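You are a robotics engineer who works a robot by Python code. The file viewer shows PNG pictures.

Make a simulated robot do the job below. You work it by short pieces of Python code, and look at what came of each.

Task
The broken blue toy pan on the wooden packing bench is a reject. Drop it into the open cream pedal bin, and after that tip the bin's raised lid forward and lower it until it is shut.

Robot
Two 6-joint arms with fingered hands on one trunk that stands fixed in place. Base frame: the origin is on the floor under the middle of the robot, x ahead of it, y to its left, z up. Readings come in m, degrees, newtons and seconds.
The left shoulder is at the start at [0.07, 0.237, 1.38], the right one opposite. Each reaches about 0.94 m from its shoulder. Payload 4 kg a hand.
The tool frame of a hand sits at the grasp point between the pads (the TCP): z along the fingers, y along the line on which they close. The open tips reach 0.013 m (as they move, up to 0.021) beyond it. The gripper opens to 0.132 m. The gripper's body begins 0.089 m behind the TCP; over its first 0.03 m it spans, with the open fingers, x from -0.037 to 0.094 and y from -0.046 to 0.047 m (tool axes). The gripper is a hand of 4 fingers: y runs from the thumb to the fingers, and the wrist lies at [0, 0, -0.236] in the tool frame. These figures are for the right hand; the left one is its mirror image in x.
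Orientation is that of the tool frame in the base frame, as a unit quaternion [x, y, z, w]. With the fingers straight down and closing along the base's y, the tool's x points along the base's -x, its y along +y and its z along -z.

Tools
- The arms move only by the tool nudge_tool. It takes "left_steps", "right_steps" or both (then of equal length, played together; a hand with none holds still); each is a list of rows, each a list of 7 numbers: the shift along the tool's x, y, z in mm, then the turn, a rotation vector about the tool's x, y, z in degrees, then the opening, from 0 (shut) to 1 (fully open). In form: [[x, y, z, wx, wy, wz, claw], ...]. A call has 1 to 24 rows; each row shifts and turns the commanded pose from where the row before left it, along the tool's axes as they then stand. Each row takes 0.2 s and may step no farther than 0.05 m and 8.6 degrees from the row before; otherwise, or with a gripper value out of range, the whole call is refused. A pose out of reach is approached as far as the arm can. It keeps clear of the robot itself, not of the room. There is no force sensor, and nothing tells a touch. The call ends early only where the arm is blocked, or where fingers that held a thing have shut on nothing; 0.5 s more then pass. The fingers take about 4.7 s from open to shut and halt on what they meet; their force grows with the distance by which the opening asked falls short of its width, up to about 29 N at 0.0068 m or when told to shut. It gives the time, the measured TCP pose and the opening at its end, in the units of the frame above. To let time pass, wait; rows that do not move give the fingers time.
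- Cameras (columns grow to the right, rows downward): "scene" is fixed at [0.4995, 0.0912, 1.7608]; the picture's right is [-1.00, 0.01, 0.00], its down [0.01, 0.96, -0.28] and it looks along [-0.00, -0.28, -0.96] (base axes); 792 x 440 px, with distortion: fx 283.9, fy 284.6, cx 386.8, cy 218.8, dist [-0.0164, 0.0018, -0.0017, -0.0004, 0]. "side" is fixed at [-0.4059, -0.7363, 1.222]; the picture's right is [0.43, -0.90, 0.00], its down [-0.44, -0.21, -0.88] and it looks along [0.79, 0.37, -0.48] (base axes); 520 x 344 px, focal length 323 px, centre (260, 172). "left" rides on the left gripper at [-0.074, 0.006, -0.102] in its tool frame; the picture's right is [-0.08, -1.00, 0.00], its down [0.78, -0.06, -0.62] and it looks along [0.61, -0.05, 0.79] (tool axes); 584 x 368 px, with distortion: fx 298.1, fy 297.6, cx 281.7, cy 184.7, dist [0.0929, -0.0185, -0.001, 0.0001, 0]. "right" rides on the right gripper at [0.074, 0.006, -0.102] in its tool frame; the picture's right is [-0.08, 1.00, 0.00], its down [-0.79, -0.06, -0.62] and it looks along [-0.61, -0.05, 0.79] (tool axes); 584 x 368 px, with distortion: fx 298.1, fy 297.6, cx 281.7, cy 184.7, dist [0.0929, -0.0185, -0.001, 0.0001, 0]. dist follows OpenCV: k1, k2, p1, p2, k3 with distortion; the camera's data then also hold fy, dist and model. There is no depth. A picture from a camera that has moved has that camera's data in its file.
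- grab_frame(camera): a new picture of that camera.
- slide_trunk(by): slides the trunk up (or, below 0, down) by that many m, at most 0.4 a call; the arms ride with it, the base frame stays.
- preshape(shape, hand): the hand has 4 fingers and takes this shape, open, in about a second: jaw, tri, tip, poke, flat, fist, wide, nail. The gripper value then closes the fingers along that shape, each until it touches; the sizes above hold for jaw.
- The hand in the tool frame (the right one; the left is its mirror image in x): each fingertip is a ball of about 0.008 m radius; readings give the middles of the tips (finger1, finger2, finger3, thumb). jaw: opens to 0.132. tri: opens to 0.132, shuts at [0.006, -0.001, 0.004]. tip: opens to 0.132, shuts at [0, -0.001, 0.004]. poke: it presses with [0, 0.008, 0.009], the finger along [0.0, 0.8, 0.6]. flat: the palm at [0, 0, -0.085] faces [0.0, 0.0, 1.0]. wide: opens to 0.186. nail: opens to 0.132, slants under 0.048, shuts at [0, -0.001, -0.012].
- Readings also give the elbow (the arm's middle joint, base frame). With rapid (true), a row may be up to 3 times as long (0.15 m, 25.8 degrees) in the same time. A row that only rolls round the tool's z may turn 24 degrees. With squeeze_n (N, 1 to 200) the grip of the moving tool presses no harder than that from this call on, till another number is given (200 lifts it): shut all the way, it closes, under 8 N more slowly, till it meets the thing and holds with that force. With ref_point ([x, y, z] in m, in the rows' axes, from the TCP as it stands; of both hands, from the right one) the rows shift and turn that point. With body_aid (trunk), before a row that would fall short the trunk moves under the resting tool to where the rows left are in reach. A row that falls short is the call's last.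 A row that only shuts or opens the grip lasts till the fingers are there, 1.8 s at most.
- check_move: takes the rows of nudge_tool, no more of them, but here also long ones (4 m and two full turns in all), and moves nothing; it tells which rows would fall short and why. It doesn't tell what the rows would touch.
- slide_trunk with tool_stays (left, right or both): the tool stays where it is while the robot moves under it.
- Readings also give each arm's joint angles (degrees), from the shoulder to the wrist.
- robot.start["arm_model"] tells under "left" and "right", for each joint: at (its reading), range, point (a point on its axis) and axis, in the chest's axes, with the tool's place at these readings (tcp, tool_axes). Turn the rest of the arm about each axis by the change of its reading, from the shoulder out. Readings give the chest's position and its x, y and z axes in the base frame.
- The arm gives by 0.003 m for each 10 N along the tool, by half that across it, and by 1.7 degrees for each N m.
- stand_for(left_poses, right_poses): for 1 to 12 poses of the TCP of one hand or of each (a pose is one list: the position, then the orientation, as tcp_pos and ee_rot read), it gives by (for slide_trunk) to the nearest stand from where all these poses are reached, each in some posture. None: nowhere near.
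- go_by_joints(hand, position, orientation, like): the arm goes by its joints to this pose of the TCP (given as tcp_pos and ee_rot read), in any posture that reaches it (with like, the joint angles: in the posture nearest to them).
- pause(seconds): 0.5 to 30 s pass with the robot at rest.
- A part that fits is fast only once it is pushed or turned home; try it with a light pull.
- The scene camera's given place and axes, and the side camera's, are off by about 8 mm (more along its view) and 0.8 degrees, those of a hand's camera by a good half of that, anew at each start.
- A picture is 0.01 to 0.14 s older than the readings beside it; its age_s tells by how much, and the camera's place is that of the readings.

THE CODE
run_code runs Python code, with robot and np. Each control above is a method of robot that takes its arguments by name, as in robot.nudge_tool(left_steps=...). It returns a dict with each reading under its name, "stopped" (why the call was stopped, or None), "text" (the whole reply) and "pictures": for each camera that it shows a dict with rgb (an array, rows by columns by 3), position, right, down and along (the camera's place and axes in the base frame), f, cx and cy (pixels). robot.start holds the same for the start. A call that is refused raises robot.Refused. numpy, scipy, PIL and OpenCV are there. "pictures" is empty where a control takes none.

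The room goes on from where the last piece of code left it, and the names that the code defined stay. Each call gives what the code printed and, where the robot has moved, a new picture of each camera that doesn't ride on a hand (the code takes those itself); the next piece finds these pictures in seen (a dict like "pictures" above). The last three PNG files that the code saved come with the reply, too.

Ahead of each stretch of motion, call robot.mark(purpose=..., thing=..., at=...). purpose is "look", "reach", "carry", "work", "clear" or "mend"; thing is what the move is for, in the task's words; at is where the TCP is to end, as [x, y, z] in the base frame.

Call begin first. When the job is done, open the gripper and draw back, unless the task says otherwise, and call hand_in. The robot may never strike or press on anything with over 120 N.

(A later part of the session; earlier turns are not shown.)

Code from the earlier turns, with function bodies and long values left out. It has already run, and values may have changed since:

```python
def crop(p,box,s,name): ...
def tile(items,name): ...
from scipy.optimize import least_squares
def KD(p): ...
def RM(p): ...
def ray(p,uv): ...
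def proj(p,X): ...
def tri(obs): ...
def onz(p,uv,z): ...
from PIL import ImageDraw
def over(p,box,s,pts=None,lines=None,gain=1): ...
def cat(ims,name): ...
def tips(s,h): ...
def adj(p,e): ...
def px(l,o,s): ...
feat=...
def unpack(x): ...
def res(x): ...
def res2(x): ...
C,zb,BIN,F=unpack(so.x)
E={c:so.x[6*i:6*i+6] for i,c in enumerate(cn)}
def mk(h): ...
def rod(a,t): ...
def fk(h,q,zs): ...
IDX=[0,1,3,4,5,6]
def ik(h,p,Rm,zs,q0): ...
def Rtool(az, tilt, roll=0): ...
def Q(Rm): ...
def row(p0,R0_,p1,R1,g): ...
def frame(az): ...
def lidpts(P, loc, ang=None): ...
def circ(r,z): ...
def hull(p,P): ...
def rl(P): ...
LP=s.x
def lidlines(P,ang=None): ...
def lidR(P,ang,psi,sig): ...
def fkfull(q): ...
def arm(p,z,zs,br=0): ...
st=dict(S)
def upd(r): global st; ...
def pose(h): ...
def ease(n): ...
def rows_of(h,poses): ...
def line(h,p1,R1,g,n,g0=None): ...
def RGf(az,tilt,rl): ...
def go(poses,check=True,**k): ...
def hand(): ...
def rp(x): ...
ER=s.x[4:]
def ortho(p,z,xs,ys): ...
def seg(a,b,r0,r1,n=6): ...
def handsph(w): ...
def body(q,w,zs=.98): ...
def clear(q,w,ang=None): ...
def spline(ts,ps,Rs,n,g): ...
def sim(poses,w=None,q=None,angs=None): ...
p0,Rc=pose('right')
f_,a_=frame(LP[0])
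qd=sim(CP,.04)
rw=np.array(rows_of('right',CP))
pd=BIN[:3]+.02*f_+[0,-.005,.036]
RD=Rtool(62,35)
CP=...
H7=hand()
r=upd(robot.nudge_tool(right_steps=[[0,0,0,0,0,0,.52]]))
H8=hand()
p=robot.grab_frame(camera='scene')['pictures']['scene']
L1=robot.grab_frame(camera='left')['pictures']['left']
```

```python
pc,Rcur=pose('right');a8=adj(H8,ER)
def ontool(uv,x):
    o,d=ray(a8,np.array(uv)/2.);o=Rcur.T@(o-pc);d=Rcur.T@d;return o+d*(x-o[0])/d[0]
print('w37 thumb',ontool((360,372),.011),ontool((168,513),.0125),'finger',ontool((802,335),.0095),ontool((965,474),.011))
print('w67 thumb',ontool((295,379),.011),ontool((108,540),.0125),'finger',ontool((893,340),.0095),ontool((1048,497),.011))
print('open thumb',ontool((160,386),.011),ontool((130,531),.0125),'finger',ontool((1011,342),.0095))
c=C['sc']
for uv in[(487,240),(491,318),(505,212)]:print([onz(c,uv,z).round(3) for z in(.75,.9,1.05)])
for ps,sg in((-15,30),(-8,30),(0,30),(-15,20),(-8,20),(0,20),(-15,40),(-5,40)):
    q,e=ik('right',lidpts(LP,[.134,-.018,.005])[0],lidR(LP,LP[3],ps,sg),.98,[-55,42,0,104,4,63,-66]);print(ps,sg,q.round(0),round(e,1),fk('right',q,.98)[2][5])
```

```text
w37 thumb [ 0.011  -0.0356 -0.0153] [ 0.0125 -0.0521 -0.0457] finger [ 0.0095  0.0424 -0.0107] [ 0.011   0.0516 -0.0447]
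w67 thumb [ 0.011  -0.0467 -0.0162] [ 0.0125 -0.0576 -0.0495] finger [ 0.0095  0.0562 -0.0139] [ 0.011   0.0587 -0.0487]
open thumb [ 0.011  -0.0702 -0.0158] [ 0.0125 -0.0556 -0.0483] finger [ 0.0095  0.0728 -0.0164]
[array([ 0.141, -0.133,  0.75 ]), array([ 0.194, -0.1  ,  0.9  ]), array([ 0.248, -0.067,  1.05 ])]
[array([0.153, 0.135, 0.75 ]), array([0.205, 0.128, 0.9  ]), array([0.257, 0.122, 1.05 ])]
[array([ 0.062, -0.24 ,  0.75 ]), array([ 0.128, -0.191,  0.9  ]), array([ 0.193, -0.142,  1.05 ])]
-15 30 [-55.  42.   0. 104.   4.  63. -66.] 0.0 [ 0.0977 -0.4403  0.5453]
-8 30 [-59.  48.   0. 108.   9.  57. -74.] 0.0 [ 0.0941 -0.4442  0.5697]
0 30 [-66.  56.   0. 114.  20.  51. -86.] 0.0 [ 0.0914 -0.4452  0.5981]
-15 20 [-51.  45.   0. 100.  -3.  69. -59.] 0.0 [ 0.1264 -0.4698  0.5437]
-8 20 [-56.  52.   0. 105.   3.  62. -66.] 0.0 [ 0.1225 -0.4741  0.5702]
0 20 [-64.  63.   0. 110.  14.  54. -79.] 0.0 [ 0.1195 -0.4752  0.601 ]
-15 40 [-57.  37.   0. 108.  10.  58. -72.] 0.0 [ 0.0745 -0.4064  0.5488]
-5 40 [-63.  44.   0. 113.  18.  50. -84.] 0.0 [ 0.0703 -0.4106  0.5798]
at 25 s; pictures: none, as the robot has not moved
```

```python
import time
def handsph(w):
    y=w/2+.008;I=lambda v:np.interp(w,[0,.037,.067,.132],v)
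    td,tp=[0,I([-.021,-.0356,-.0467,-.070]),I([-.013,-.0153,-.016,-.016])],[0,I([-.043,-.052,-.0576,-.056]),I([-.041,-.0457,-.049,-.048])]
    fd,fp=[0,I([.025,.0424,.056,.073]),I([-.007,-.0107,-.014,-.016])],[0,I([.041,.0516,.0587,.058]),I([-.039,-.0447,-.0487,-.048])]
    return {'finger':np.vstack([seg([0,y,.004],fd,.0085,.01,4),seg(fd,fp,.01,.012,4),seg(fp,[0,.025,-.095],.012,.012,4)]),
    'thumb':np.vstack([seg([0,-y-.002,.004],td,.0095,.0112,4),seg(td,tp,.0112,.013,4),seg(tp,[0,-.025,-.095],.013,.013,4)]),
    'spare':np.vstack([seg([x,yy,zz],[x,.035,-.09],.009,.013,8) for x in(-.023,.023) for yy,zz in((I([.065,.087,.102,.102]),I([.004,0,-.012,-.012])),)]),
    'palm':np.vstack([seg([0,0,-.125],[0,0,-.19],.05,.036,3),[[0,0,-.236,.05]]]),'cam':seg([.08,.006,-.108],[.04,.006,-.115],.019,.015,3)}
def sdf_lid(X,ang):
    f,a=frame(LP[0]);H=BIN[:3]-LP[1]*f+[0,0,LP[2]]
    Y=((X-H)@rod(a,np.radians(ang)).T+H-BIN[:3])@np.array([f,a,[0,0,1]]).T
    r=np.hypot(Y[:,0],Y[:,1]);h=.013+.024*np.sqrt(np.clip(1-(r/.125)**2,0,1))
    def bx(d):return np.linalg.norm(np.maximum(d,0),axis=1)+np.minimum(d.max(1),0)
    return np.minimum(bx(np.c_[r-.125,np.abs(Y[:,2]-h/2)-h/2]),bx(np.abs(Y-[.128,0,.0055])-[.013,.036,.003]))
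def margins(q,w,ang):
    s=np.vstack(list(body(q,w).values()));c=s[:,:3]
    return np.r_[sdf_lid(c,ang)-s[:,3],np.hypot(np.linalg.norm(c[:,:2]-BIN[:2],axis=1)-.12,np.maximum(c[:,2]-BIN[2],0))-.003-s[:,3]]
qs=np.array(st['right_joint angles'])
RS=lidR(LP,LP[3],-5,28);pS=lidpts(LP,[.143,-.055,.012])[0]
qe,e=ik('right',pS,RS,.98,[-55,42,0,104,4,63,-66]);print(qe,e,clear(qe,.06))
for ps,sg,loc in((-8,28,[.137,-.03,.006]),(-8,33,[.137,-.03,.006]),(-5,30,[.137,-.02,.006]),(-10,35,[.137,-.04,.006])):
    q,e=ik('right',lidpts(LP,loc)[0],lidR(LP,LP[3],ps,sg),.98,[-55,42,0,104,4,63,-66]);print(ps,sg,q.round(0),round(e,1),clear(q,.06),{n:round(1000*(sdf_lid(s[:,:3],LP[3])-s[:,3]).min()) for n,s in body(q,.06).items()})
```

```text
[-66.      58.1992   0.     106.8154  18.7898  63.1201 -81.3233] 4.43630710990604 lid 26(finger) bench 364(thumb) bin 193(cam)
-8 28 [-61.  51.   0. 107.  11.  60. -74.] 0.0 lid 18(finger) bench 350(thumb) bin 178(cam) {'finger': 21, 'thumb': 22, 'spare': 54, 'palm': 29, 'cam': 23, 'fore': 100, 'upper': 360}
-8 33 [-62.  49.   0. 109.  14.  58. -78.] 0.0 lid 17(finger) bench 353(thumb) bin 180(cam) {'finger': 19, 'thumb': 21, 'spare': 57, 'palm': 33, 'cam': 28, 'fore': 105, 'upper': 362}
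-5 30 [-62.  52.   0. 111.  14.  55. -79.] 0.0 lid 17(finger) bench 348(thumb) bin 181(cam) {'finger': 19, 'thumb': 20, 'spare': 55, 'palm': 29, 'cam': 24, 'fore': 100, 'upper': 362}
-10 35 [-62.  47.   0. 108.  15.  60. -77.] 0.0 lid 18(finger) bench 357(thumb) bin 181(cam) {'finger': 18, 'thumb': 23, 'spare': 59, 'palm': 38, 'cam': 33, 'fore': 111, 'upper': 362}
at 25 s; pictures: none, as the robot has not moved
```

```python
from math import comb
RS=lidR(LP,LP[3],-10,27);pS=lidpts(LP,[.135,-.032,.005])[0]
qe,e=ik('right',pS,RS,.98,[-55,42,0,104,4,63,-66]);print(qe,e)
N=26;U=np.linspace(0,1,N);deg=5
def Bz(U):return np.array([[comb(deg,k)*u**k*(1-u)**(deg-k) for k in range(deg+1)] for u in U])
B=Bz(U)
def ctrl(x):
    c=np.linspace(qs,qe,deg+1);c[1:-1][:,IDX]+=x.reshape(-1,6);return c
HS=np.vstack(list(handsph(.067).values()))
def marg2(q):
    p,Rm,k=fk('right',q,.98);s=np.vstack([np.c_[HS[:,:3]@Rm.T+p,HS[:,3]],seg(k[4],k[5],.055,.07,6)]);c=s[:,:3]
    d=np.minimum(sdf_lid(c,LP[3]),np.hypot(np.linalg.norm(c[:,:2]-BIN[:2],axis=1)-.12,np.maximum(c[:,2]-BIN[2],0))-.003)-s[:,3]
    return p,Rm,d
def cost(x):
    Qs=B@ctrl(x);o=[];P=[];Rs=[]
    for q in Qs:
        p,Rm,d=marg2(q);P.append(p);Rs.append(Rm);o.append(np.linalg.norm(np.maximum(.022-d,0))*15)
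    P=np.array(P);Rs=np.array(Rs)
    return np.r_[o,np.diff(P,axis=0).ravel(),.12*np.diff(Rs,axis=0).ravel(),.0008*np.diff(Qs,axis=0).ravel(),.02*np.maximum(Qs[:,1]-70,0),.02*np.maximum(-61-Qs[:,0],0),.02*np.maximum(25-Qs[:,5],0)]
t=time.time();best=[]
for init in([[-15,25,0,0,-10,20],[-25,35,0,0,-15,40],[-25,35,0,10,-15,40],[-10,25,0,10,-10,20]],[[-15,25,0,0,-10,0],[-25,35,0,0,-15,0],[-25,35,0,10,-15,0],[-10,25,0,10,-10,0]]):
    s=least_squares(cost,np.ravel(init).astype(float),max_nfev=25,x_scale=10);best.append((s.cost,s.x));print(s.cost,time.time()-t)
xb=min(best,key=lambda v:v[0])[1]
for q in Bz(ease(20))@ctrl(xb):
    p,Rm,d=marg2(q);print(p.round(3),Rm[:,2].round(2),Rm[:,1].round(2),q.round(0),clear(q,.067))
```

```text
[-58.3166  49.6044   0.     104.8881   8.4278  62.2364 -70.6381] 5.009488058051945e-12
0.007848847987246513 2.72186541557312
0.008033873007447415 5.467624664306641
[ 0.434 -0.363  0.388] [ 0.23  0.54 -0.81] [-0.9   0.44  0.04] [  -8.   36.    0.   82. -106.   68.   10.] lid 36(spare) bench 205(thumb) bin 43(spare)
[ 0.427 -0.383  0.4  ] [ 0.18  0.59 -0.79] [-0.91  0.4   0.09] [  -7.   39.    0.   79. -100.   71.    7.] lid 38(spare) bench 210(thumb) bin 51(thumb)
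[ 0.413 -0.405  0.418] [ 0.14  0.63 -0.76] [-0.92  0.36  0.13] [ -7.  43.   0.  77. -93.  75.   3.] lid 37(spare) bench 220(thumb) bin 59(thumb)
[ 0.395 -0.426  0.44 ] [ 0.1   0.68 -0.72] [-0.93  0.32  0.17] [ -9.  48.   0.  75. -85.  79.  -0.] lid 31(spare) bench 236(thumb) bin 75(thumb)
[ 0.372 -0.443  0.463] [ 0.07  0.73 -0.68] [-0.94  0.28  0.21] [-12.  53.   0.  75. -76.  81.  -4.] lid 26(spare) bench 257(thumb) bin 95(thumb)
[ 0.346 -0.452  0.485] [ 0.05  0.78 -0.63] [-0.94  0.25  0.24] [-17.  57.   0.  76. -67.  82.  -7.] lid 23(spare) bench 281(thumb) bin 116(thumb)
[ 0.321 -0.453  0.503] [ 0.03  0.82 -0.57] [-0.93  0.23  0.27] [-23.  62.   0.  77. -58.  82. -10.] lid 39(spare) bench 306(thumb) bin 133(thumb)
[ 0.299 -0.448  0.515] [ 0.04  0.86 -0.51] [-0.93  0.22  0.31] [-29.  65.   0.  79. -50.  81. -13.] lid 33(finger) bench 325(thumb) bin 145(thumb)
[ 0.279 -0.438  0.523] [ 0.06  0.89 -0.45] [-0.91  0.24  0.33] [-36.  68.   0.  81. -41.  79. -16.] lid 27(finger) bench 342(thumb) bin 152(thumb)
[ 0.264 -0.428  0.527] [ 0.11  0.91 -0.4 ] [-0.9   0.26  0.35] [-42.  69.   0.  82. -33.  76. -20.] lid 23(finger) bench 356(thumb) bin 157(thumb)
[ 0.254 -0.416  0.53 ] [ 0.17  0.92 -0.35] [-0.89  0.3   0.36] [-47.  70.   0.  84. -26.  73. -25.] lid 22(finger) bench 364(thumb) bin 160(thumb)
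[ 0.248 -0.405  0.533] [ 0.25  0.92 -0.29] [-0.88  0.34  0.34] [-51.  70.   0.  86. -19.  71. -30.] lid 21(finger) bench 369(thumb) bin 164(thumb)
[ 0.246 -0.391  0.539] [ 0.32  0.92 -0.24] [-0.87  0.38  0.3 ] [-54.  69.   0.  89. -13.  69. -36.] lid 20(finger) bench 368(thumb) bin 171(thumb)
[ 0.247 -0.377  0.548] [ 0.39  0.9  -0.17] [-0.87  0.42  0.25] [-56.  68.   0.  91.  -8.  68. -42.] lid 20(finger) bench 365(thumb) bin 181(thumb)
[ 0.251 -0.361  0.56 ] [ 0.46  0.88 -0.1 ] [-0.86  0.47  0.19] [-57.  66.   0.  94.  -4.  67. -48.] lid 19(finger) bench 359(thumb) bin 187(cam)
[ 0.256 -0.346  0.574] [ 0.52  0.85 -0.02] [-0.84  0.52  0.13] [-58.  63.   0.  97.  -0.  66. -54.] lid 19(finger) bench 355(thumb) bin 180(cam)
[ 0.262 -0.332  0.587] [0.58 0.81 0.05] [-0.81  0.58  0.08] [-58.  60.   0.  99.   3.  65. -60.] lid 19(finger) bench 351(thumb) bin 176(cam)
[ 0.266 -0.322  0.597] [0.64 0.76 0.12] [-0.76  0.64  0.04] [-58.  56.   0. 102.   5.  64. -64.] lid 19(finger) bench 348(thumb) bin 174(cam)
[ 0.269 -0.316  0.605] [0.69 0.7  0.16] [-0.71  0.7   0.02] [-58.  53.   0. 104.   7.  63. -68.] lid 17(cam) bench 347(thumb) bin 173(cam)
[ 0.271 -0.312  0.608] [0.73 0.65 0.19] [-0.66  0.75  0.01] [-58.  50.   0. 105.   8.  62. -71.] lid 17(cam) bench 347(thumb) bin 172(cam)
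at 25 s; pictures: none, as the robot has not moved
```

```python
CT=ctrl(xb)
print('dense min',min(marg2(q)[2].min() for q in Bz(np.linspace(0,1,200))@CT))
def jp(us,g):return [(*fk('right',q,.98)[:2],g) for q in Bz(us)@CT]
off=pose('right')[0]-fk('right',qs,.98)[0];print(off)
um=.27
A1=[(p+off*(1-u),Rm,g) for (p,Rm,g),u in zip(jp(um*ease(7),.52),ease(7))]
robot.mark(purpose='reach',thing="the bin's raised lid",at=pS.tolist())
go(A1)
def over2(p,box,s,lines,gain=1.3,pts=None):
    im=over(p,box,s,pts,gain=gain);d=ImageDraw.Draw(im)
    for l in lines:
        l=np.vstack([np.linspace(a,b,4) for a,b in zip(l[:-1],l[1:])]);c=(l-p['position'])@RM(p).T
        ok=(c[:,2]>0)&(np.hypot(c[:,0],c[:,1])<1.5*c[:,2]);u=(proj(p,l)-box[:2])*s
        for i in range(len(l)-1):
            if ok[i] and ok[i+1]:d.line([tuple(u[i]),tuple(u[i+1])],fill='lime')
    return im
H9=hand();cat([over2(adj(H9,ER),(0,0,584,368),2.5,lidlines(LP))],'a.png');cat([over(H9,(0,0,584,368),2.5,gain=1.3)],'b.png')
```

```text
dense min 0.0190424313522722
[0.0005 0.0003 0.0005]
stopped None t 27.1 [0.3353, -0.4547, 0.492] aim [ 0.3359 -0.453   0.4932] w 0.0676 [-19.8, 59.6, 0.0, 76.4, -63.1, 81.6, -8.5] [0.001, -0.0003, 0.9803]
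at 27 s; pictures: scene, side, a.png, b.png
```

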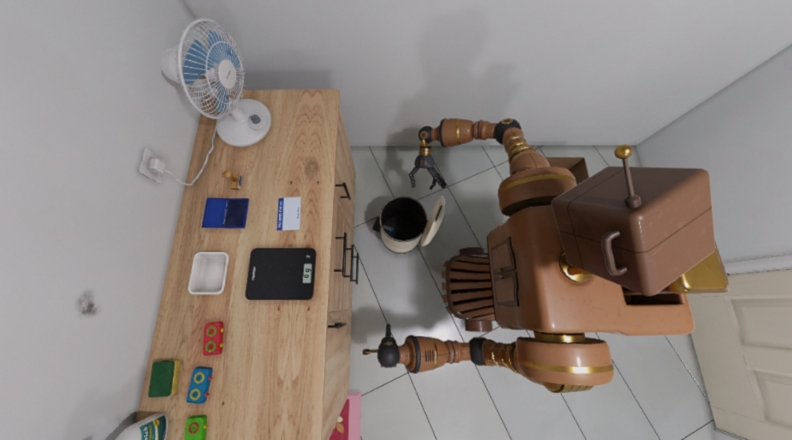

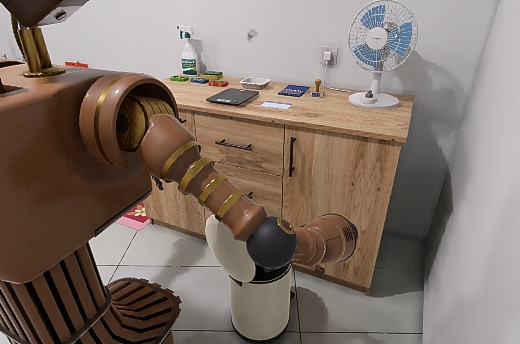

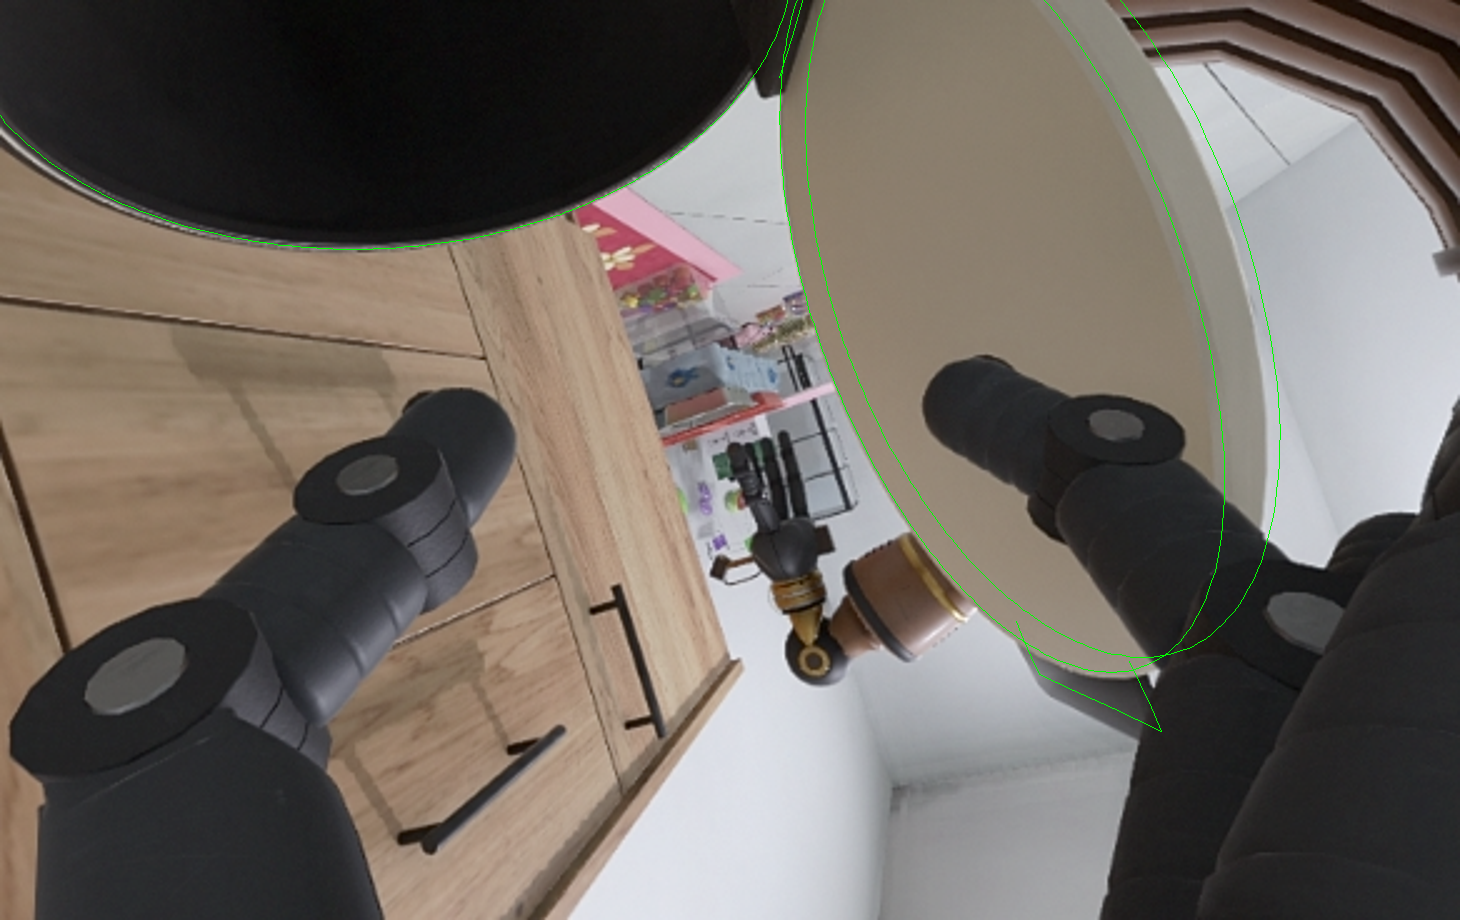

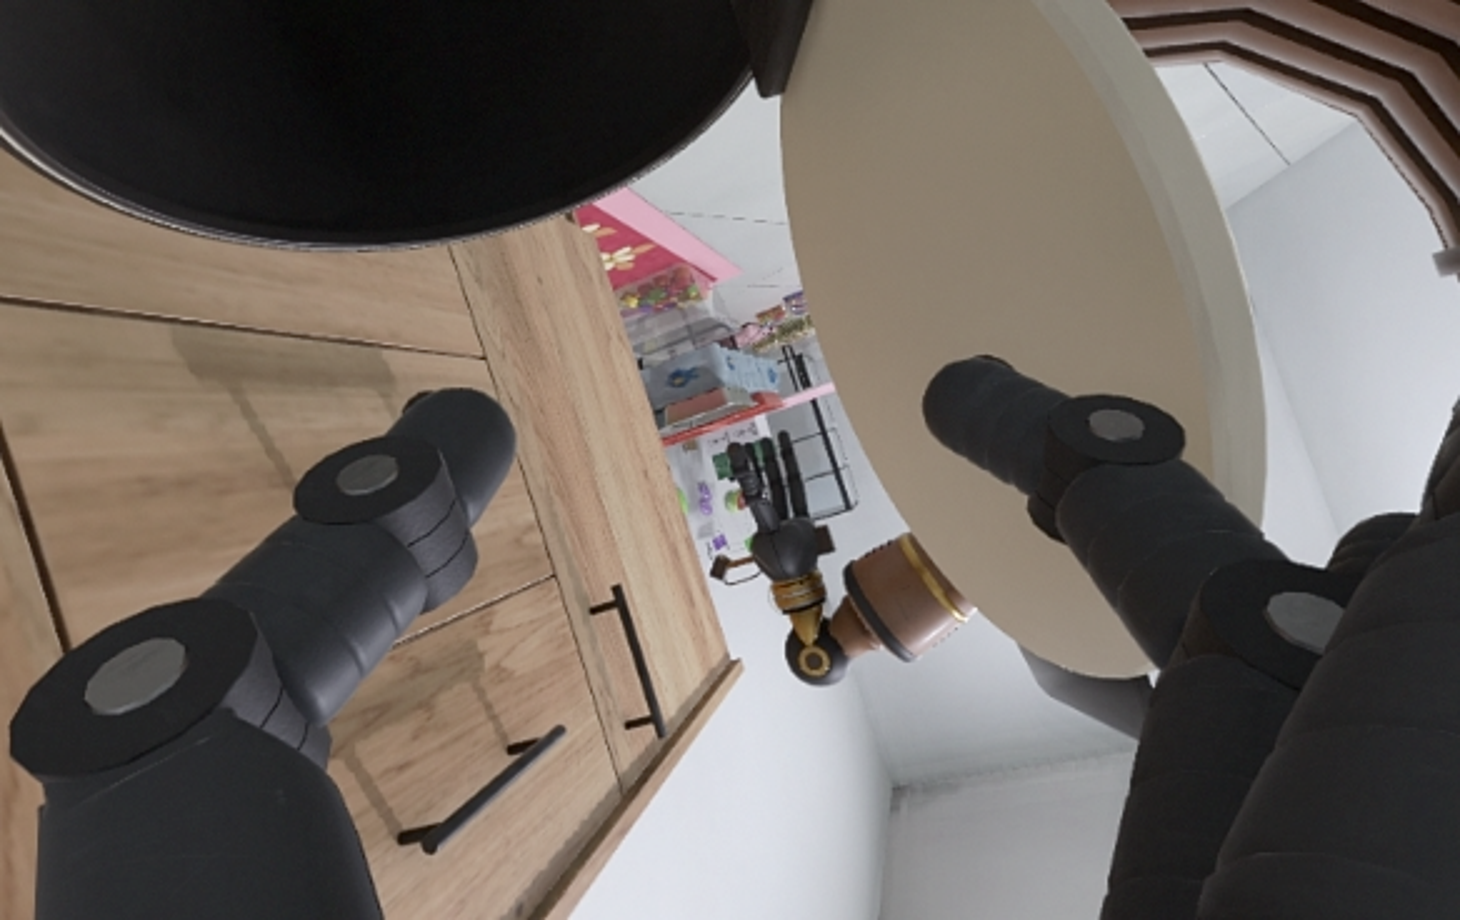

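```python
A2=jp(um+(1-um)*ease(15),.52)
gs=np.interp(np.arange(15),[0,10,14],[.52,.52,.42])
A2=[(p+np.array([0,0,.002])*(i+1)/15,Rm,g) for i,((p,Rm,_),g) in enumerate(zip(A2,gs))]
go(A2)
print(st['right_fingertips'])
H10=hand();cat([over2(adj(H10,ER),(0,0,584,368),2.5,lidlines(LP),pts=tips(st,'right'))],'a.png');cat([over(H10,(140,60,420,260),5,gain=1.5)],'b.png')
p=robot.grab_frame(camera='scene')['pictures']['scene'];cat([over(adj(p,E['sc']),(375,165,485,260),9,tips(st,'right'),gain=1.7)],'c.png')
```

```text
stopped None t 30.6 [0.2721, -0.3108, 0.6107] aim [ 0.2714 -0.3118  0.6101] w 0.0559 [-58.9, 50.4, 0.0, 105.5, 9.3, 62.0, -71.4] [0.001, -0.0003, 0.9803]
[[0.0224, 0.0994, -0.0101], [-0.0004, 0.035, 0.0049], [-0.0234, 0.0992, -0.0092], [-0.0004, -0.0376, 0.0034]]
at 31 s; pictures: scene, side, a.png, b.png, c.png
```

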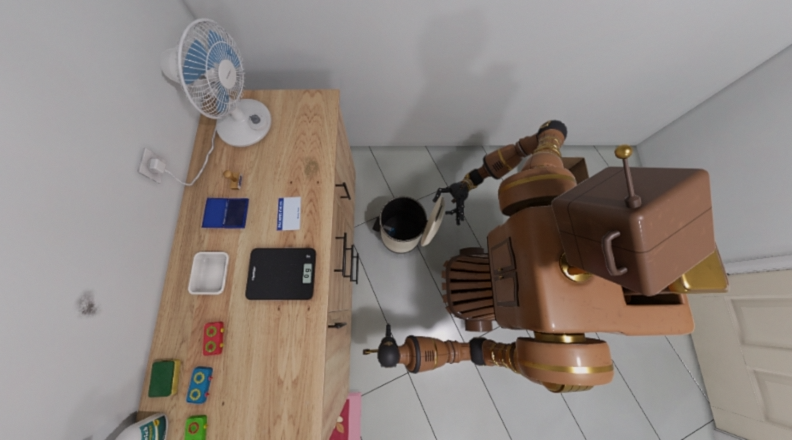

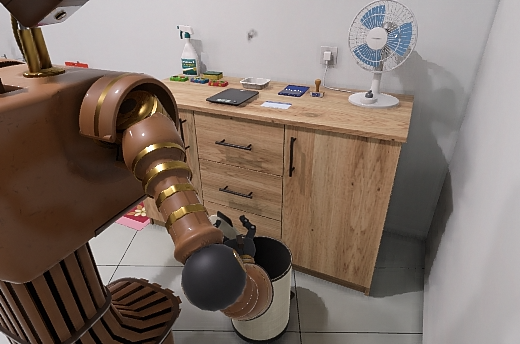

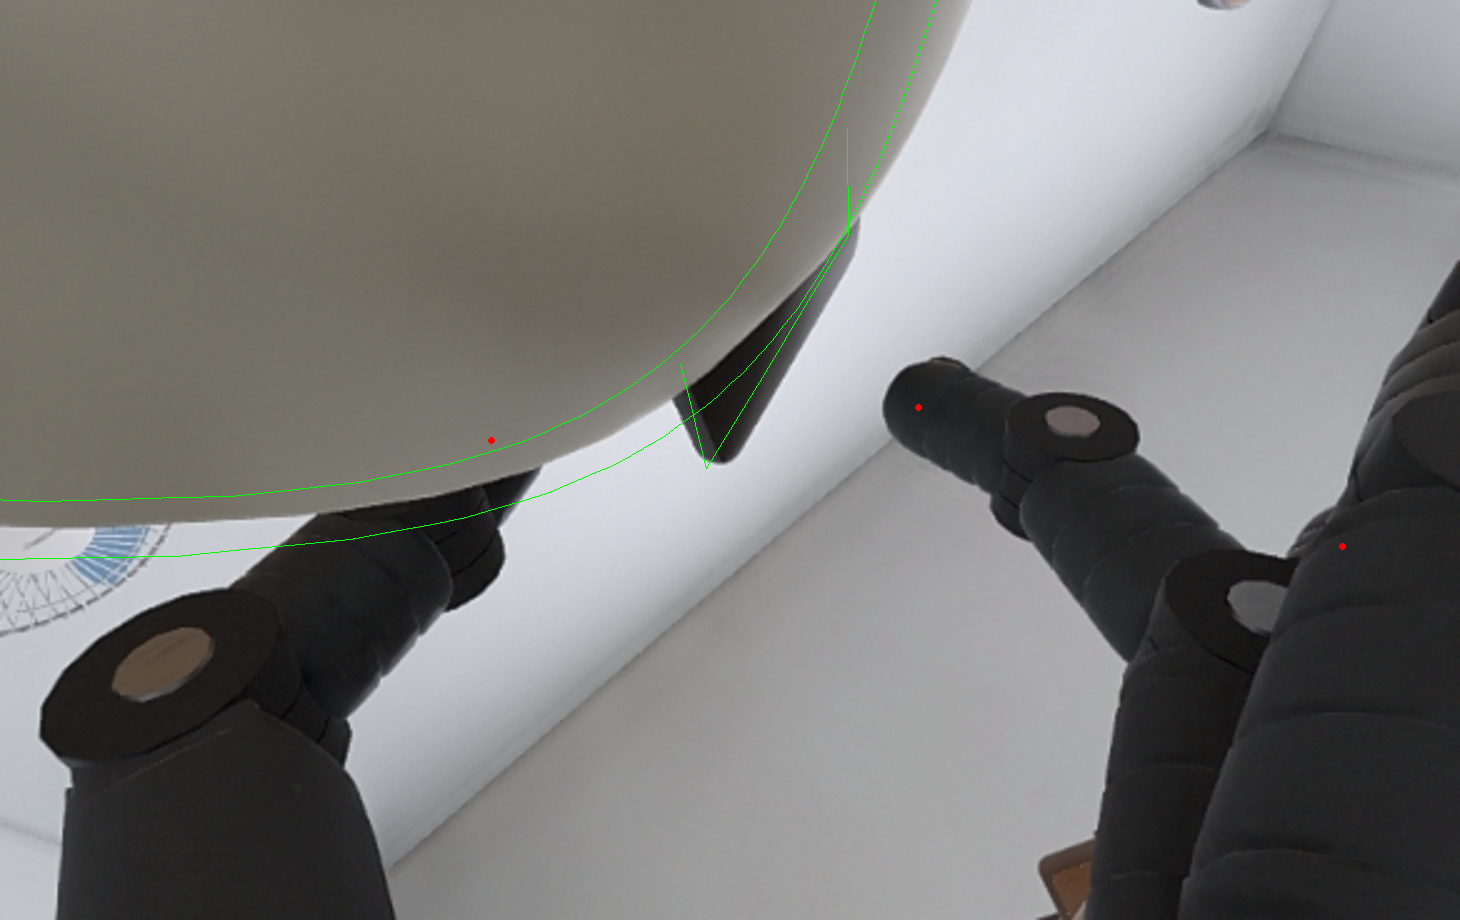

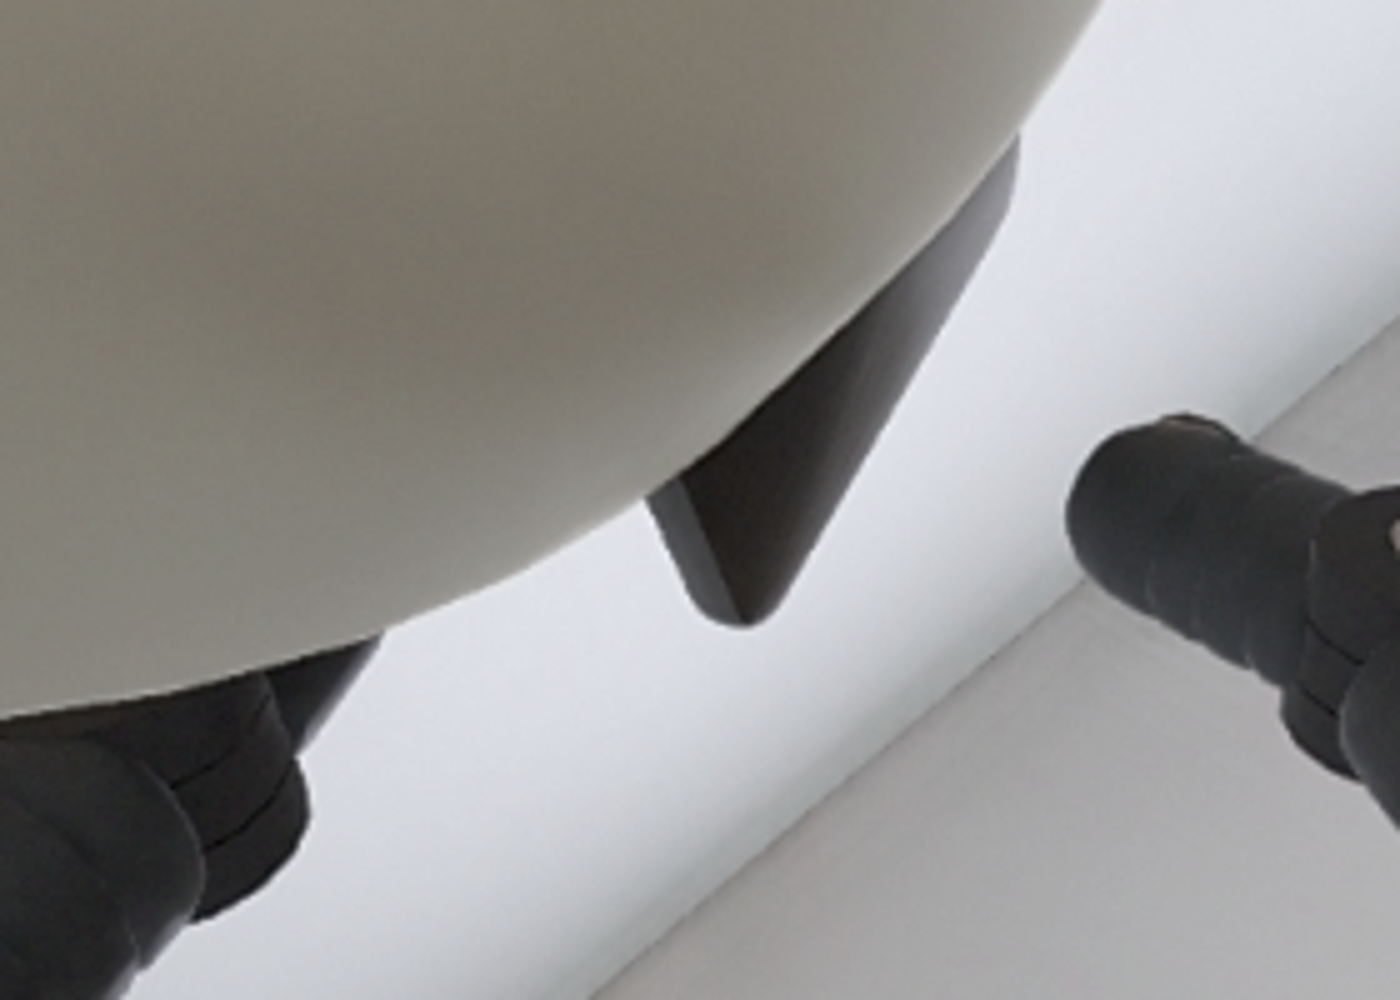

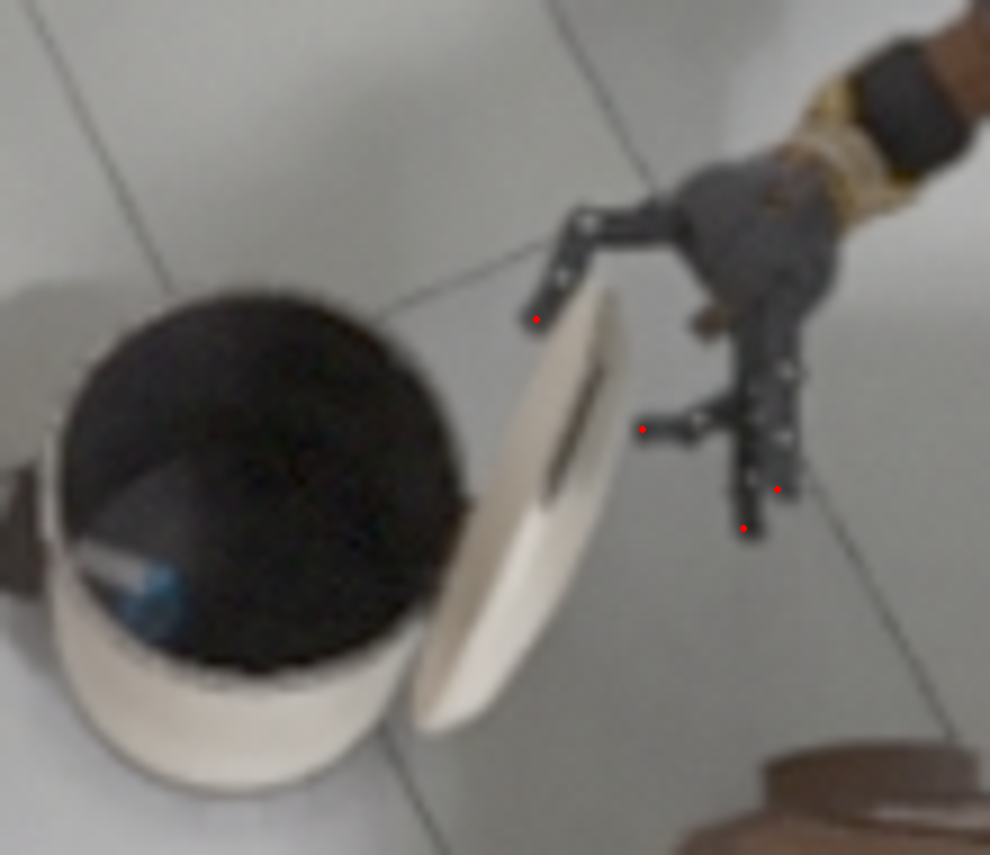

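```python
a8,a9,a10=adj(H8,ER),adj(H9,ER),adj(H10,ER)
BIN0=np.array(BIN).copy();LP0=LP.copy()
rim9=px([(15,148),(70,190),(150,223),(250,244),(350,250),(450,242),(560,213),(640,175),(715,120)],(0,0),2.5)
rim8=px([(10,152),(80,212),(160,260),(260,304),(460,351),(560,358),(660,355),(900,305),(1000,271),(1100,232)],(0,0),2)
lid9=px([(781,120),(788,220),(812,320),(850,425),(905,527),(980,615),(1030,652),(1080,674),(1120,678),(1214,470),(1207,380),(1183,270),(1140,160),(1090,70),(1045,10)],(0,0),2.5)
lid8=px([(1135,385),(1146,355),(1163,325)],(0,0),2)
def dpoly(u,L):
    a,b=L[:-1],L[1:];t=np.clip(((u-a)*(b-a)).sum(1)/((b-a)**2).sum(1),0,1);d=np.linalg.norm(a+t[:,None]*(b-a)-u,axis=1);i=d.argmin()
    v,w=b[i]-a[i],u-a[i];return d[i]*np.sign(v[0]*w[1]-v[1]*w[0])
def pj(p,l):
    c=(l-p['position'])@RM(p).T;return proj(p,l[(c[:,2]>0)&(np.hypot(c[:,0],c[:,1])<1.6*c[:,2])])
def rf(x):
    global BIN
    BIN=x[:4];P=x[4:14];o=list((x[:4]-BIN0)/[.002,.002,.002,.001])
    cs=[adj(c,x[14+6*i:20+6*i]) for i,c in enumerate((a8,a9,a10))];o+=list(x[14:]/np.tile([.0007]*3+[.002]*3,3))
    for c,us in((cs[0],rim8),(cs[1],rim9)):
        L=pj(c,np.roll(circ(BIN[3],0)[:-1],18,0)+BIN[:3]);o+=[dpoly(u,L)/.8 for u in us]
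    for c,us in((cs[0],lid8),(cs[1],lid9)):
        L=pj(c,lidpts(P,circ(P[4],.001)));o+=[dpoly(u,L)/.8 for u in us]
    for n,sg in(('tabR',-1),('tabL',1)):
        X=lidpts(P,[P[7],sg*P[8],P[9]])
        for c,uv in feat[n][0]:o+=list((proj(C[c],X)[0]-uv)/1.)
    o+=list(proj(cs[2],lidpts(P,[P[7],-P[8],P[9]]))[0]-px((727,625),(140,60),5))
    o+=list((proj(cs[2],lidpts(P,[P[7],P[8],P[9]]))[0]-px((1003,215),(140,60),5))/2)
    o+=list((proj(cs[1],lidpts(P,[P[7],P[8],P[9]]))[0]-px((1047,693),(0,0),2.5)))
    o.append(dpoly(px((1135,737),(0,0),2.5),proj(cs[1],lidpts(P,[[P[7],.05,P[9]],[P[7],-.05,P[9]]]))))
    o+=[(P[5]-LP0[5])/.001,(P[6]-LP0[6])/.001]
    return np.array(o)
s=least_squares(rf,np.r_[BIN0,LP0,np.zeros(18)],x_scale=np.r_[[.001]*4,1,.001,.001,1,[.001]*24]);rf(s.x)
BIN=s.x[:4].copy();LP=s.x[4:14].copy();print(s.cost,BIN,BIN0,LP,LP0,s.x[14:],sep='\n')
cat([over2(a9,(0,0,584,368),1.5,lidlines(LP)),over2(a10,(0,0,584,368),1.5,lidlines(LP))],'a.png')
def tolid(X,ang):
    f,a=frame(LP[0]);H=BIN[:3]-LP[1]*f+[0,0,LP[2]]
    return ((X-H)@rod(a,np.radians(ang)).T+H-BIN[:3])@np.array([f,a,[0,0,1]]).T
print(tolid(tips(st,'right'),LP[3]))
for uv in[(646,497),(678,478),(692,595),(735,598),(725,624)]:
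    o,d=ray(a10,px(uv,(140,60),5));A,Bb=tolid(np.array([o,o+d]),LP[3]);d=Bb-A;print(A+d*(-LP[8]-A[1])/d[1])
```

```text
27.497242167934896
[ 0.4208 -0.3374  0.3455  0.1211]
[ 0.4188 -0.3363  0.3464  0.1205]
[-21.7985   0.1269   0.0019  93.5351   0.1241   0.0133   0.0348   0.144    0.0318   0.007 ]
[-21.7769   0.1244   0.0033  94.3843   0.1249   0.0133   0.0348   0.1406   0.0352   0.0055]
[-0.0002 -0.      0.0005  0.0008  0.0006 -0.0007  0.0004 -0.0008  0.0005 -0.0015 -0.0013  0.0002 -0.0002  0.0007  0.0001  0.0008  0.0005  0.0004]
[[ 0.12    0.0089  0.0996]
 [ 0.1407 -0.0107  0.0357]
 [ 0.1653  0.0017  0.0997]
 [ 0.1357 -0.0444 -0.0284]]
[ 0.1288 -0.0318  0.0021]
[ 0.1259 -0.0318  0.0055]
[ 0.1395 -0.0318  0.0043]
[ 0.1385 -0.0318  0.0085]
[ 0.1422 -0.0318  0.007 ]
at 31 s; pictures: a.png
```

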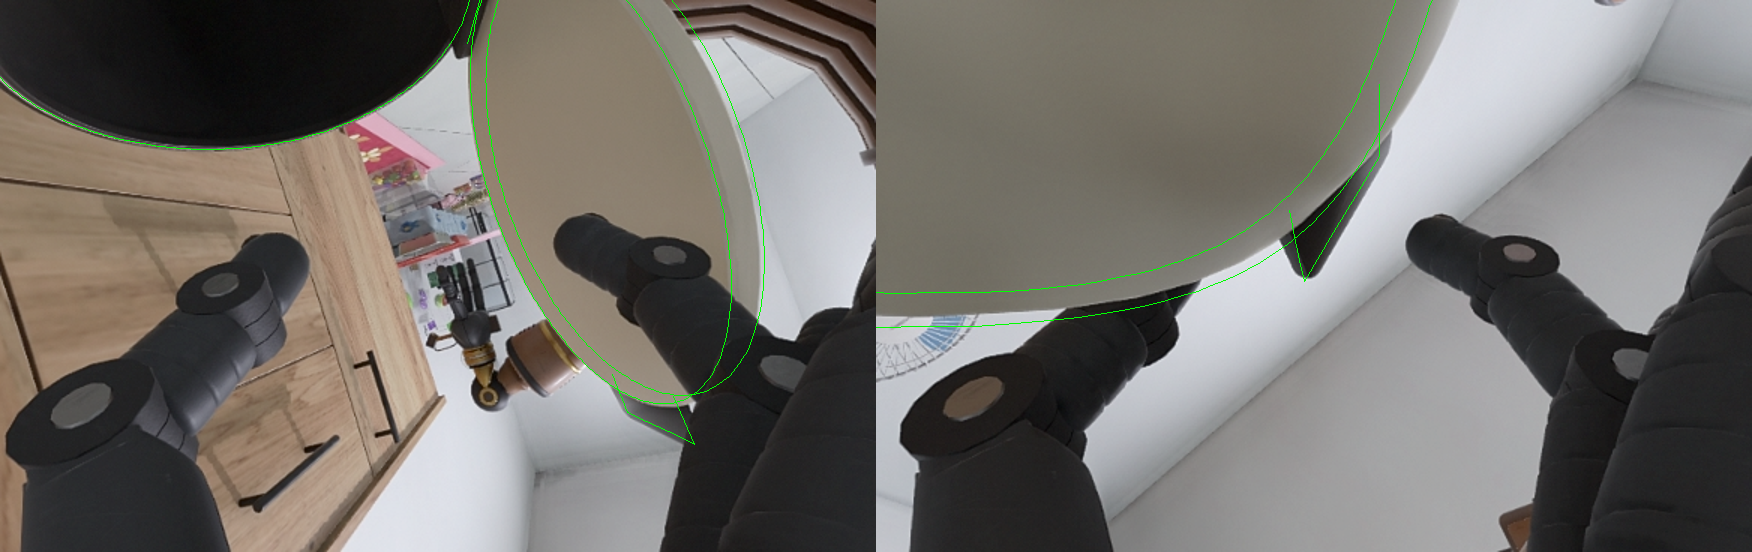

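```python
W=.0145;G=W/.132
TH=np.array([0,-W/2-.0098,.004])
def cage(ang,psi,sig,f,n=-.0085):
    Rm=lidR(LP,ang,psi,sig);return lidpts(LP,[f,-.019,n],ang)[0]-Rm@TH,Rm,G
def arc(ang):
    return cage(ang,-10,np.interp(ang,[0,40,LP[3]],[37,30,27]),np.interp(ang,[0,10,30,LP[3]],[.1365,.1365,.134,.134]))
angs=np.linspace(LP[3],0,14)
sim([arc(a) for a in angs],angs=angs)
p1,R1,_=arc(LP[3])
robot.mark(purpose='reach',thing="the tab of the bin's raised lid",at=p1.tolist())
L=line('right',p1,R1,.22,4,g0=.42)+[(p1,R1,G)]
go(L,squeeze_n=3)
print(st['right_fingertips'],tolid(tips(st,'right'),LP[3]))
H11=hand();cat([over2(adj(H11,ER),(0,0,584,368),2.5,lidlines(LP),pts=tips(st,'right'))],'a.png')
p=robot.grab_frame(camera='scene')['pictures']['scene'];cat([over(adj(p,E['sc']),(375,165,485,260),9,gain=1.7)],'c.png')
```

```text
0 [ 0.276 -0.296  0.608] [-57.  47.   0. 107.   6.  59. -69.] 0.0 lid 1(thumb) bench 362(thumb) bin 172(cam)
1 [ 0.307 -0.308  0.609] [-56.  52.   0. 108.  11.  54. -64.] 0.0 lid 1(thumb) bench 330(thumb) bin 170(cam)
2 [ 0.337 -0.32   0.606] [-54.  55.   0. 108.  15.  48. -57.] 0.0 lid 0(thumb) bench 299(thumb) bin 168(cam)
3 [ 0.367 -0.332  0.598] [-51.  57.   0. 107.  15.  43. -47.] 0.0 lid 0(thumb) bench 270(thumb) bin 166(cam)
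4 [ 0.396 -0.343  0.587] [-46.  57.   0. 105.   9.  39. -34.] 0.0 lid 0(thumb) bench 242(thumb) bin 162(cam)
5 [ 0.423 -0.354  0.572] [-40.  55.   0. 102.  -3.  35. -15.] 0.0 lid 0(thumb) bench 216(thumb) bin 158(cam)
6 [ 0.448 -0.364  0.553] [-33.  52.   0.  97. -19.  35.   6.] 0.0 lid 0(thumb) bench 193(thumb) bin 152(cam)
7 [ 0.471 -0.373  0.531] [-26.  49.   0.  92. -35.  38.  25.] 0.0 lid 0(thumb) bench 176(thumb) bin 145(cam)
8 [ 0.491 -0.38   0.506] [-19.  45.   0.  86. -49.  42.  40.] 0.0 lid 0(thumb) bench 158(spare) bin 127(thumb)
9 [ 0.508 -0.387  0.479] [-12.  41.   0.  79. -60.  47.  52.] 0.0 lid 0(thumb) bench 132(spare) bin 100(thumb)
10 [ 0.523 -0.392  0.45 ] [ -5.  38.   0.  71. -69.  53.  60.] 0.0 lid 0(thumb) bench 116(spare) bin 73(thumb)
11 [ 0.534 -0.396  0.419] [  2.  35.   0.  61. -77.  60.  65.] 0.0 lid -1(thumb) bench 114(spare) bin 47(thumb)
12 [ 0.541 -0.399  0.386] [ 10.  32.   0.  49. -83.  65.  67.] 0.0 lid -1(thumb) bench 106(spare) bin 19(thumb)
13 [ 0.544 -0.4    0.353] [ 22.  29.   0.  29. -90.  70.  64.] 0.0 lid -2(thumb) bench 95(spare) bin 4(thumb)
stopped None t 33.1 [0.2763, -0.2964, 0.6083] aim [ 0.2764 -0.2956  0.6081] w 0.0131 [-57.4, 47.3, 0.0, 106.6, 5.8, 59.6, -68.8] [0.001, -0.0003, 0.9803]
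[[0.024, 0.1011, -0.0112], [0.0001, 0.0136, 0.0051], [-0.0231, 0.0969, -0.0085], [-0.0009, -0.0161, 0.0037]] [[ 0.1175  0.0237  0.1035]
 [ 0.1367 -0.0051  0.0181]
 [ 0.1639  0.0158  0.0987]
 [ 0.1352 -0.0197 -0.0077]]
at 33 s; pictures: scene, side, a.png, c.png
```

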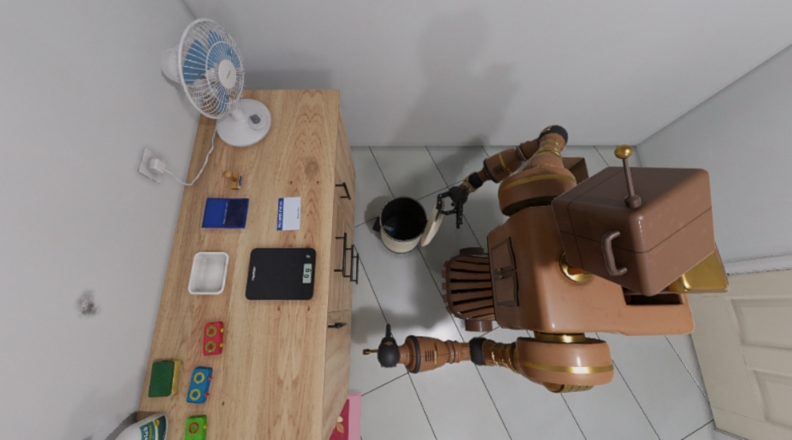

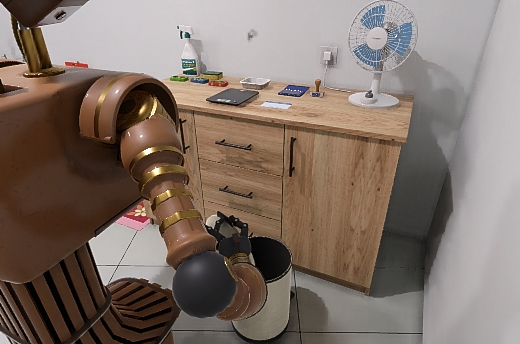

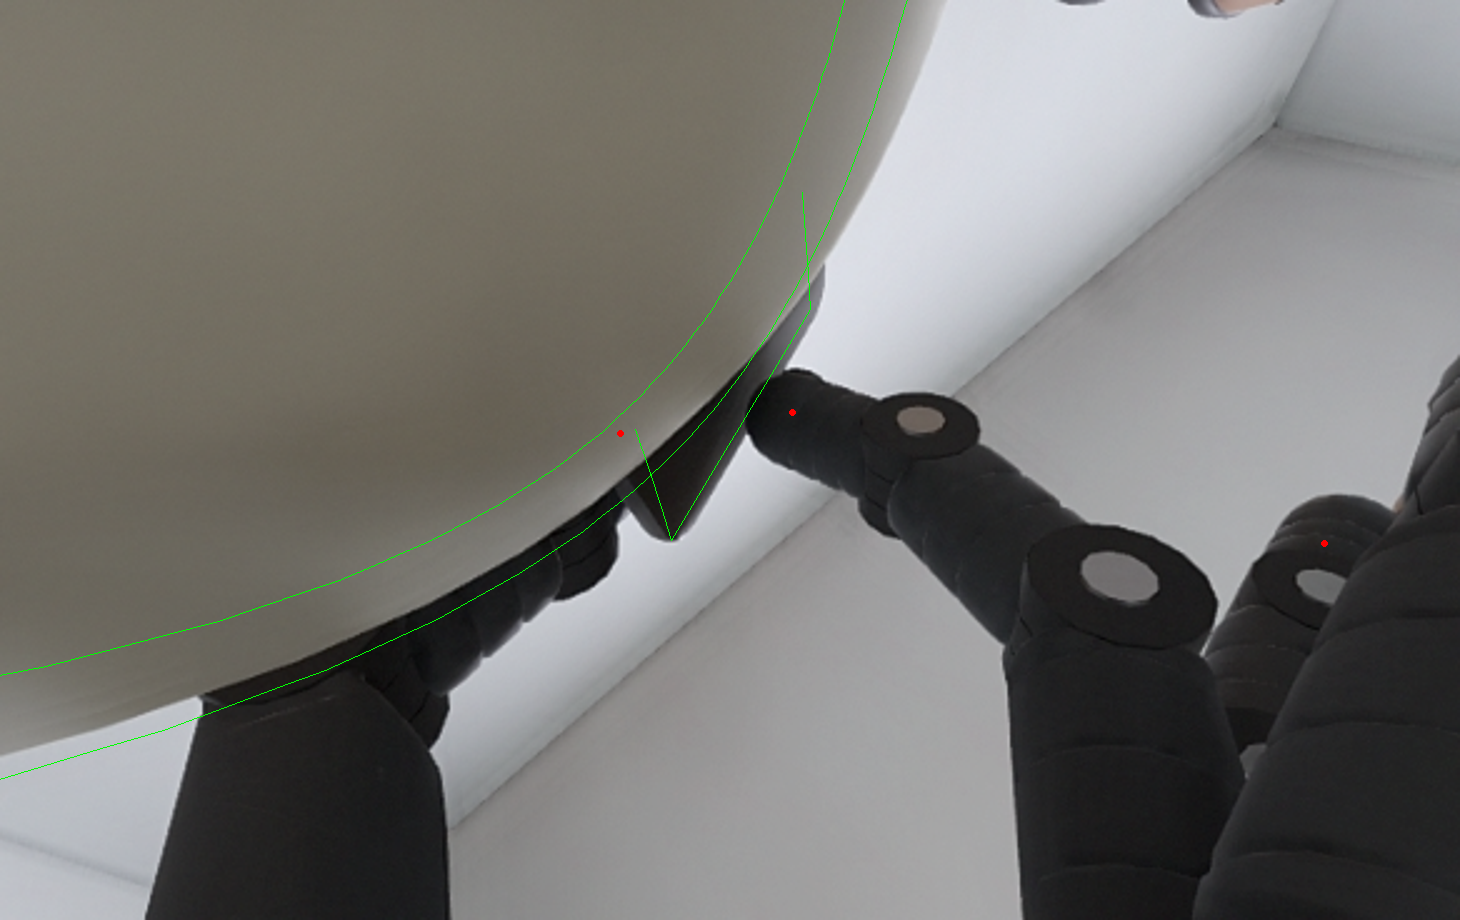

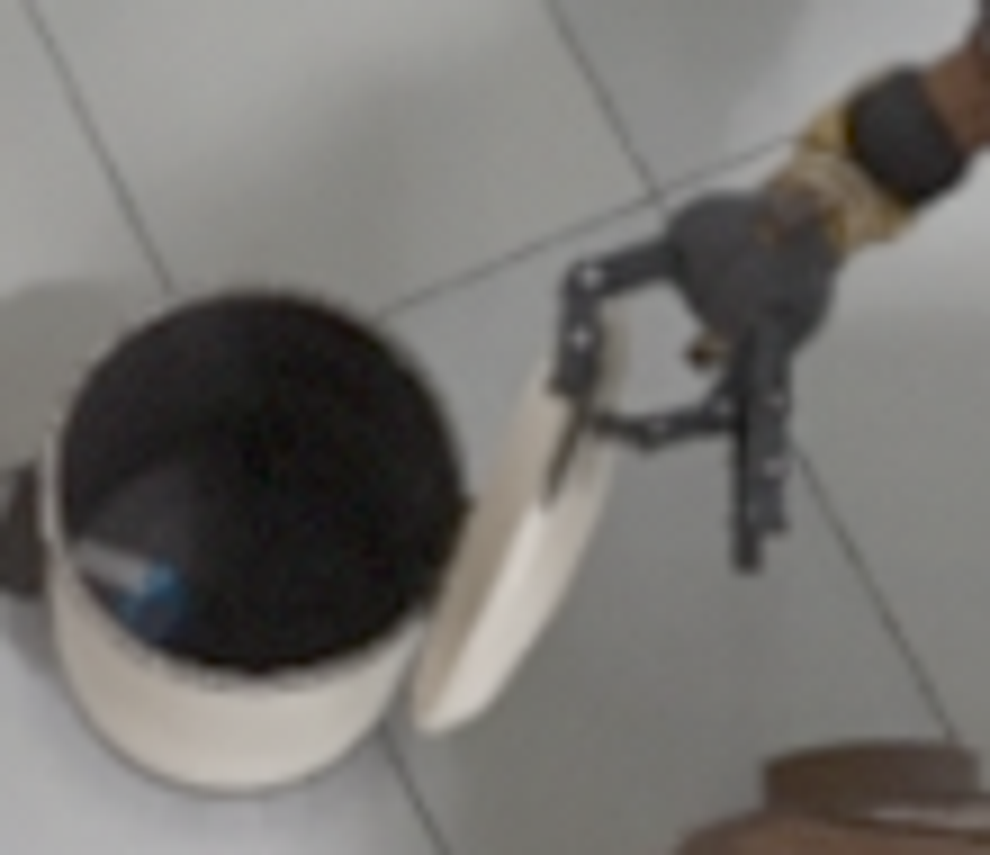

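```python
def arc(ang):
    return cage(ang,-10,np.interp(ang,[0,40,LP[3]],[36.5,29,27]),np.interp(ang,[0,10,30,LP[3]],[.136,.136,.1345,.1345]))
robot.mark(purpose='work',thing="the bin's raised lid: tip it forward and lower it until shut",at=arc(0)[0].tolist())
AR=[arc(LP[3]+(7-LP[3])*u) for u in ease(24)]
go(AR)
print(st['right_fingertips'],tolid(tips(st,'right'),7))
H12=hand();cat([over2(adj(H12,ER),(0,0,584,368),2.5,lidlines(LP,7),pts=tips(st,'right'))],'a.png')
p=robot.grab_frame(camera='scene')['pictures']['scene'];p2=robot.grab_frame(camera='side')['pictures']['side']
cat([over2(adj(p,E['sc']),(355,170,445,260),9,lidlines(LP,7),gain=1.7),over(p2,(210,220,320,344),6.5)],'c.png')
```

```text
stopped None t 38.4 [0.5395, -0.4002, 0.3834] aim [ 0.541  -0.399   0.3854] w 0.0136 [10.3, 31.7, 0.0, 47.7, -82.5, 65.4, 66.5] [0.0011, -0.0004, 0.9803]
[[0.023, 0.1016, -0.0119], [0.0, 0.0152, 0.0048], [-0.0231, 0.1014, -0.0115], [-0.0002, -0.0168, 0.0037]] [[ 0.1224  0.0383  0.0956]
 [ 0.1383 -0.0017  0.0155]
 [ 0.1678  0.0303  0.0951]
 [ 0.1349 -0.0209 -0.0099]]
at 38 s; pictures: scene, side, a.png, c.png
```

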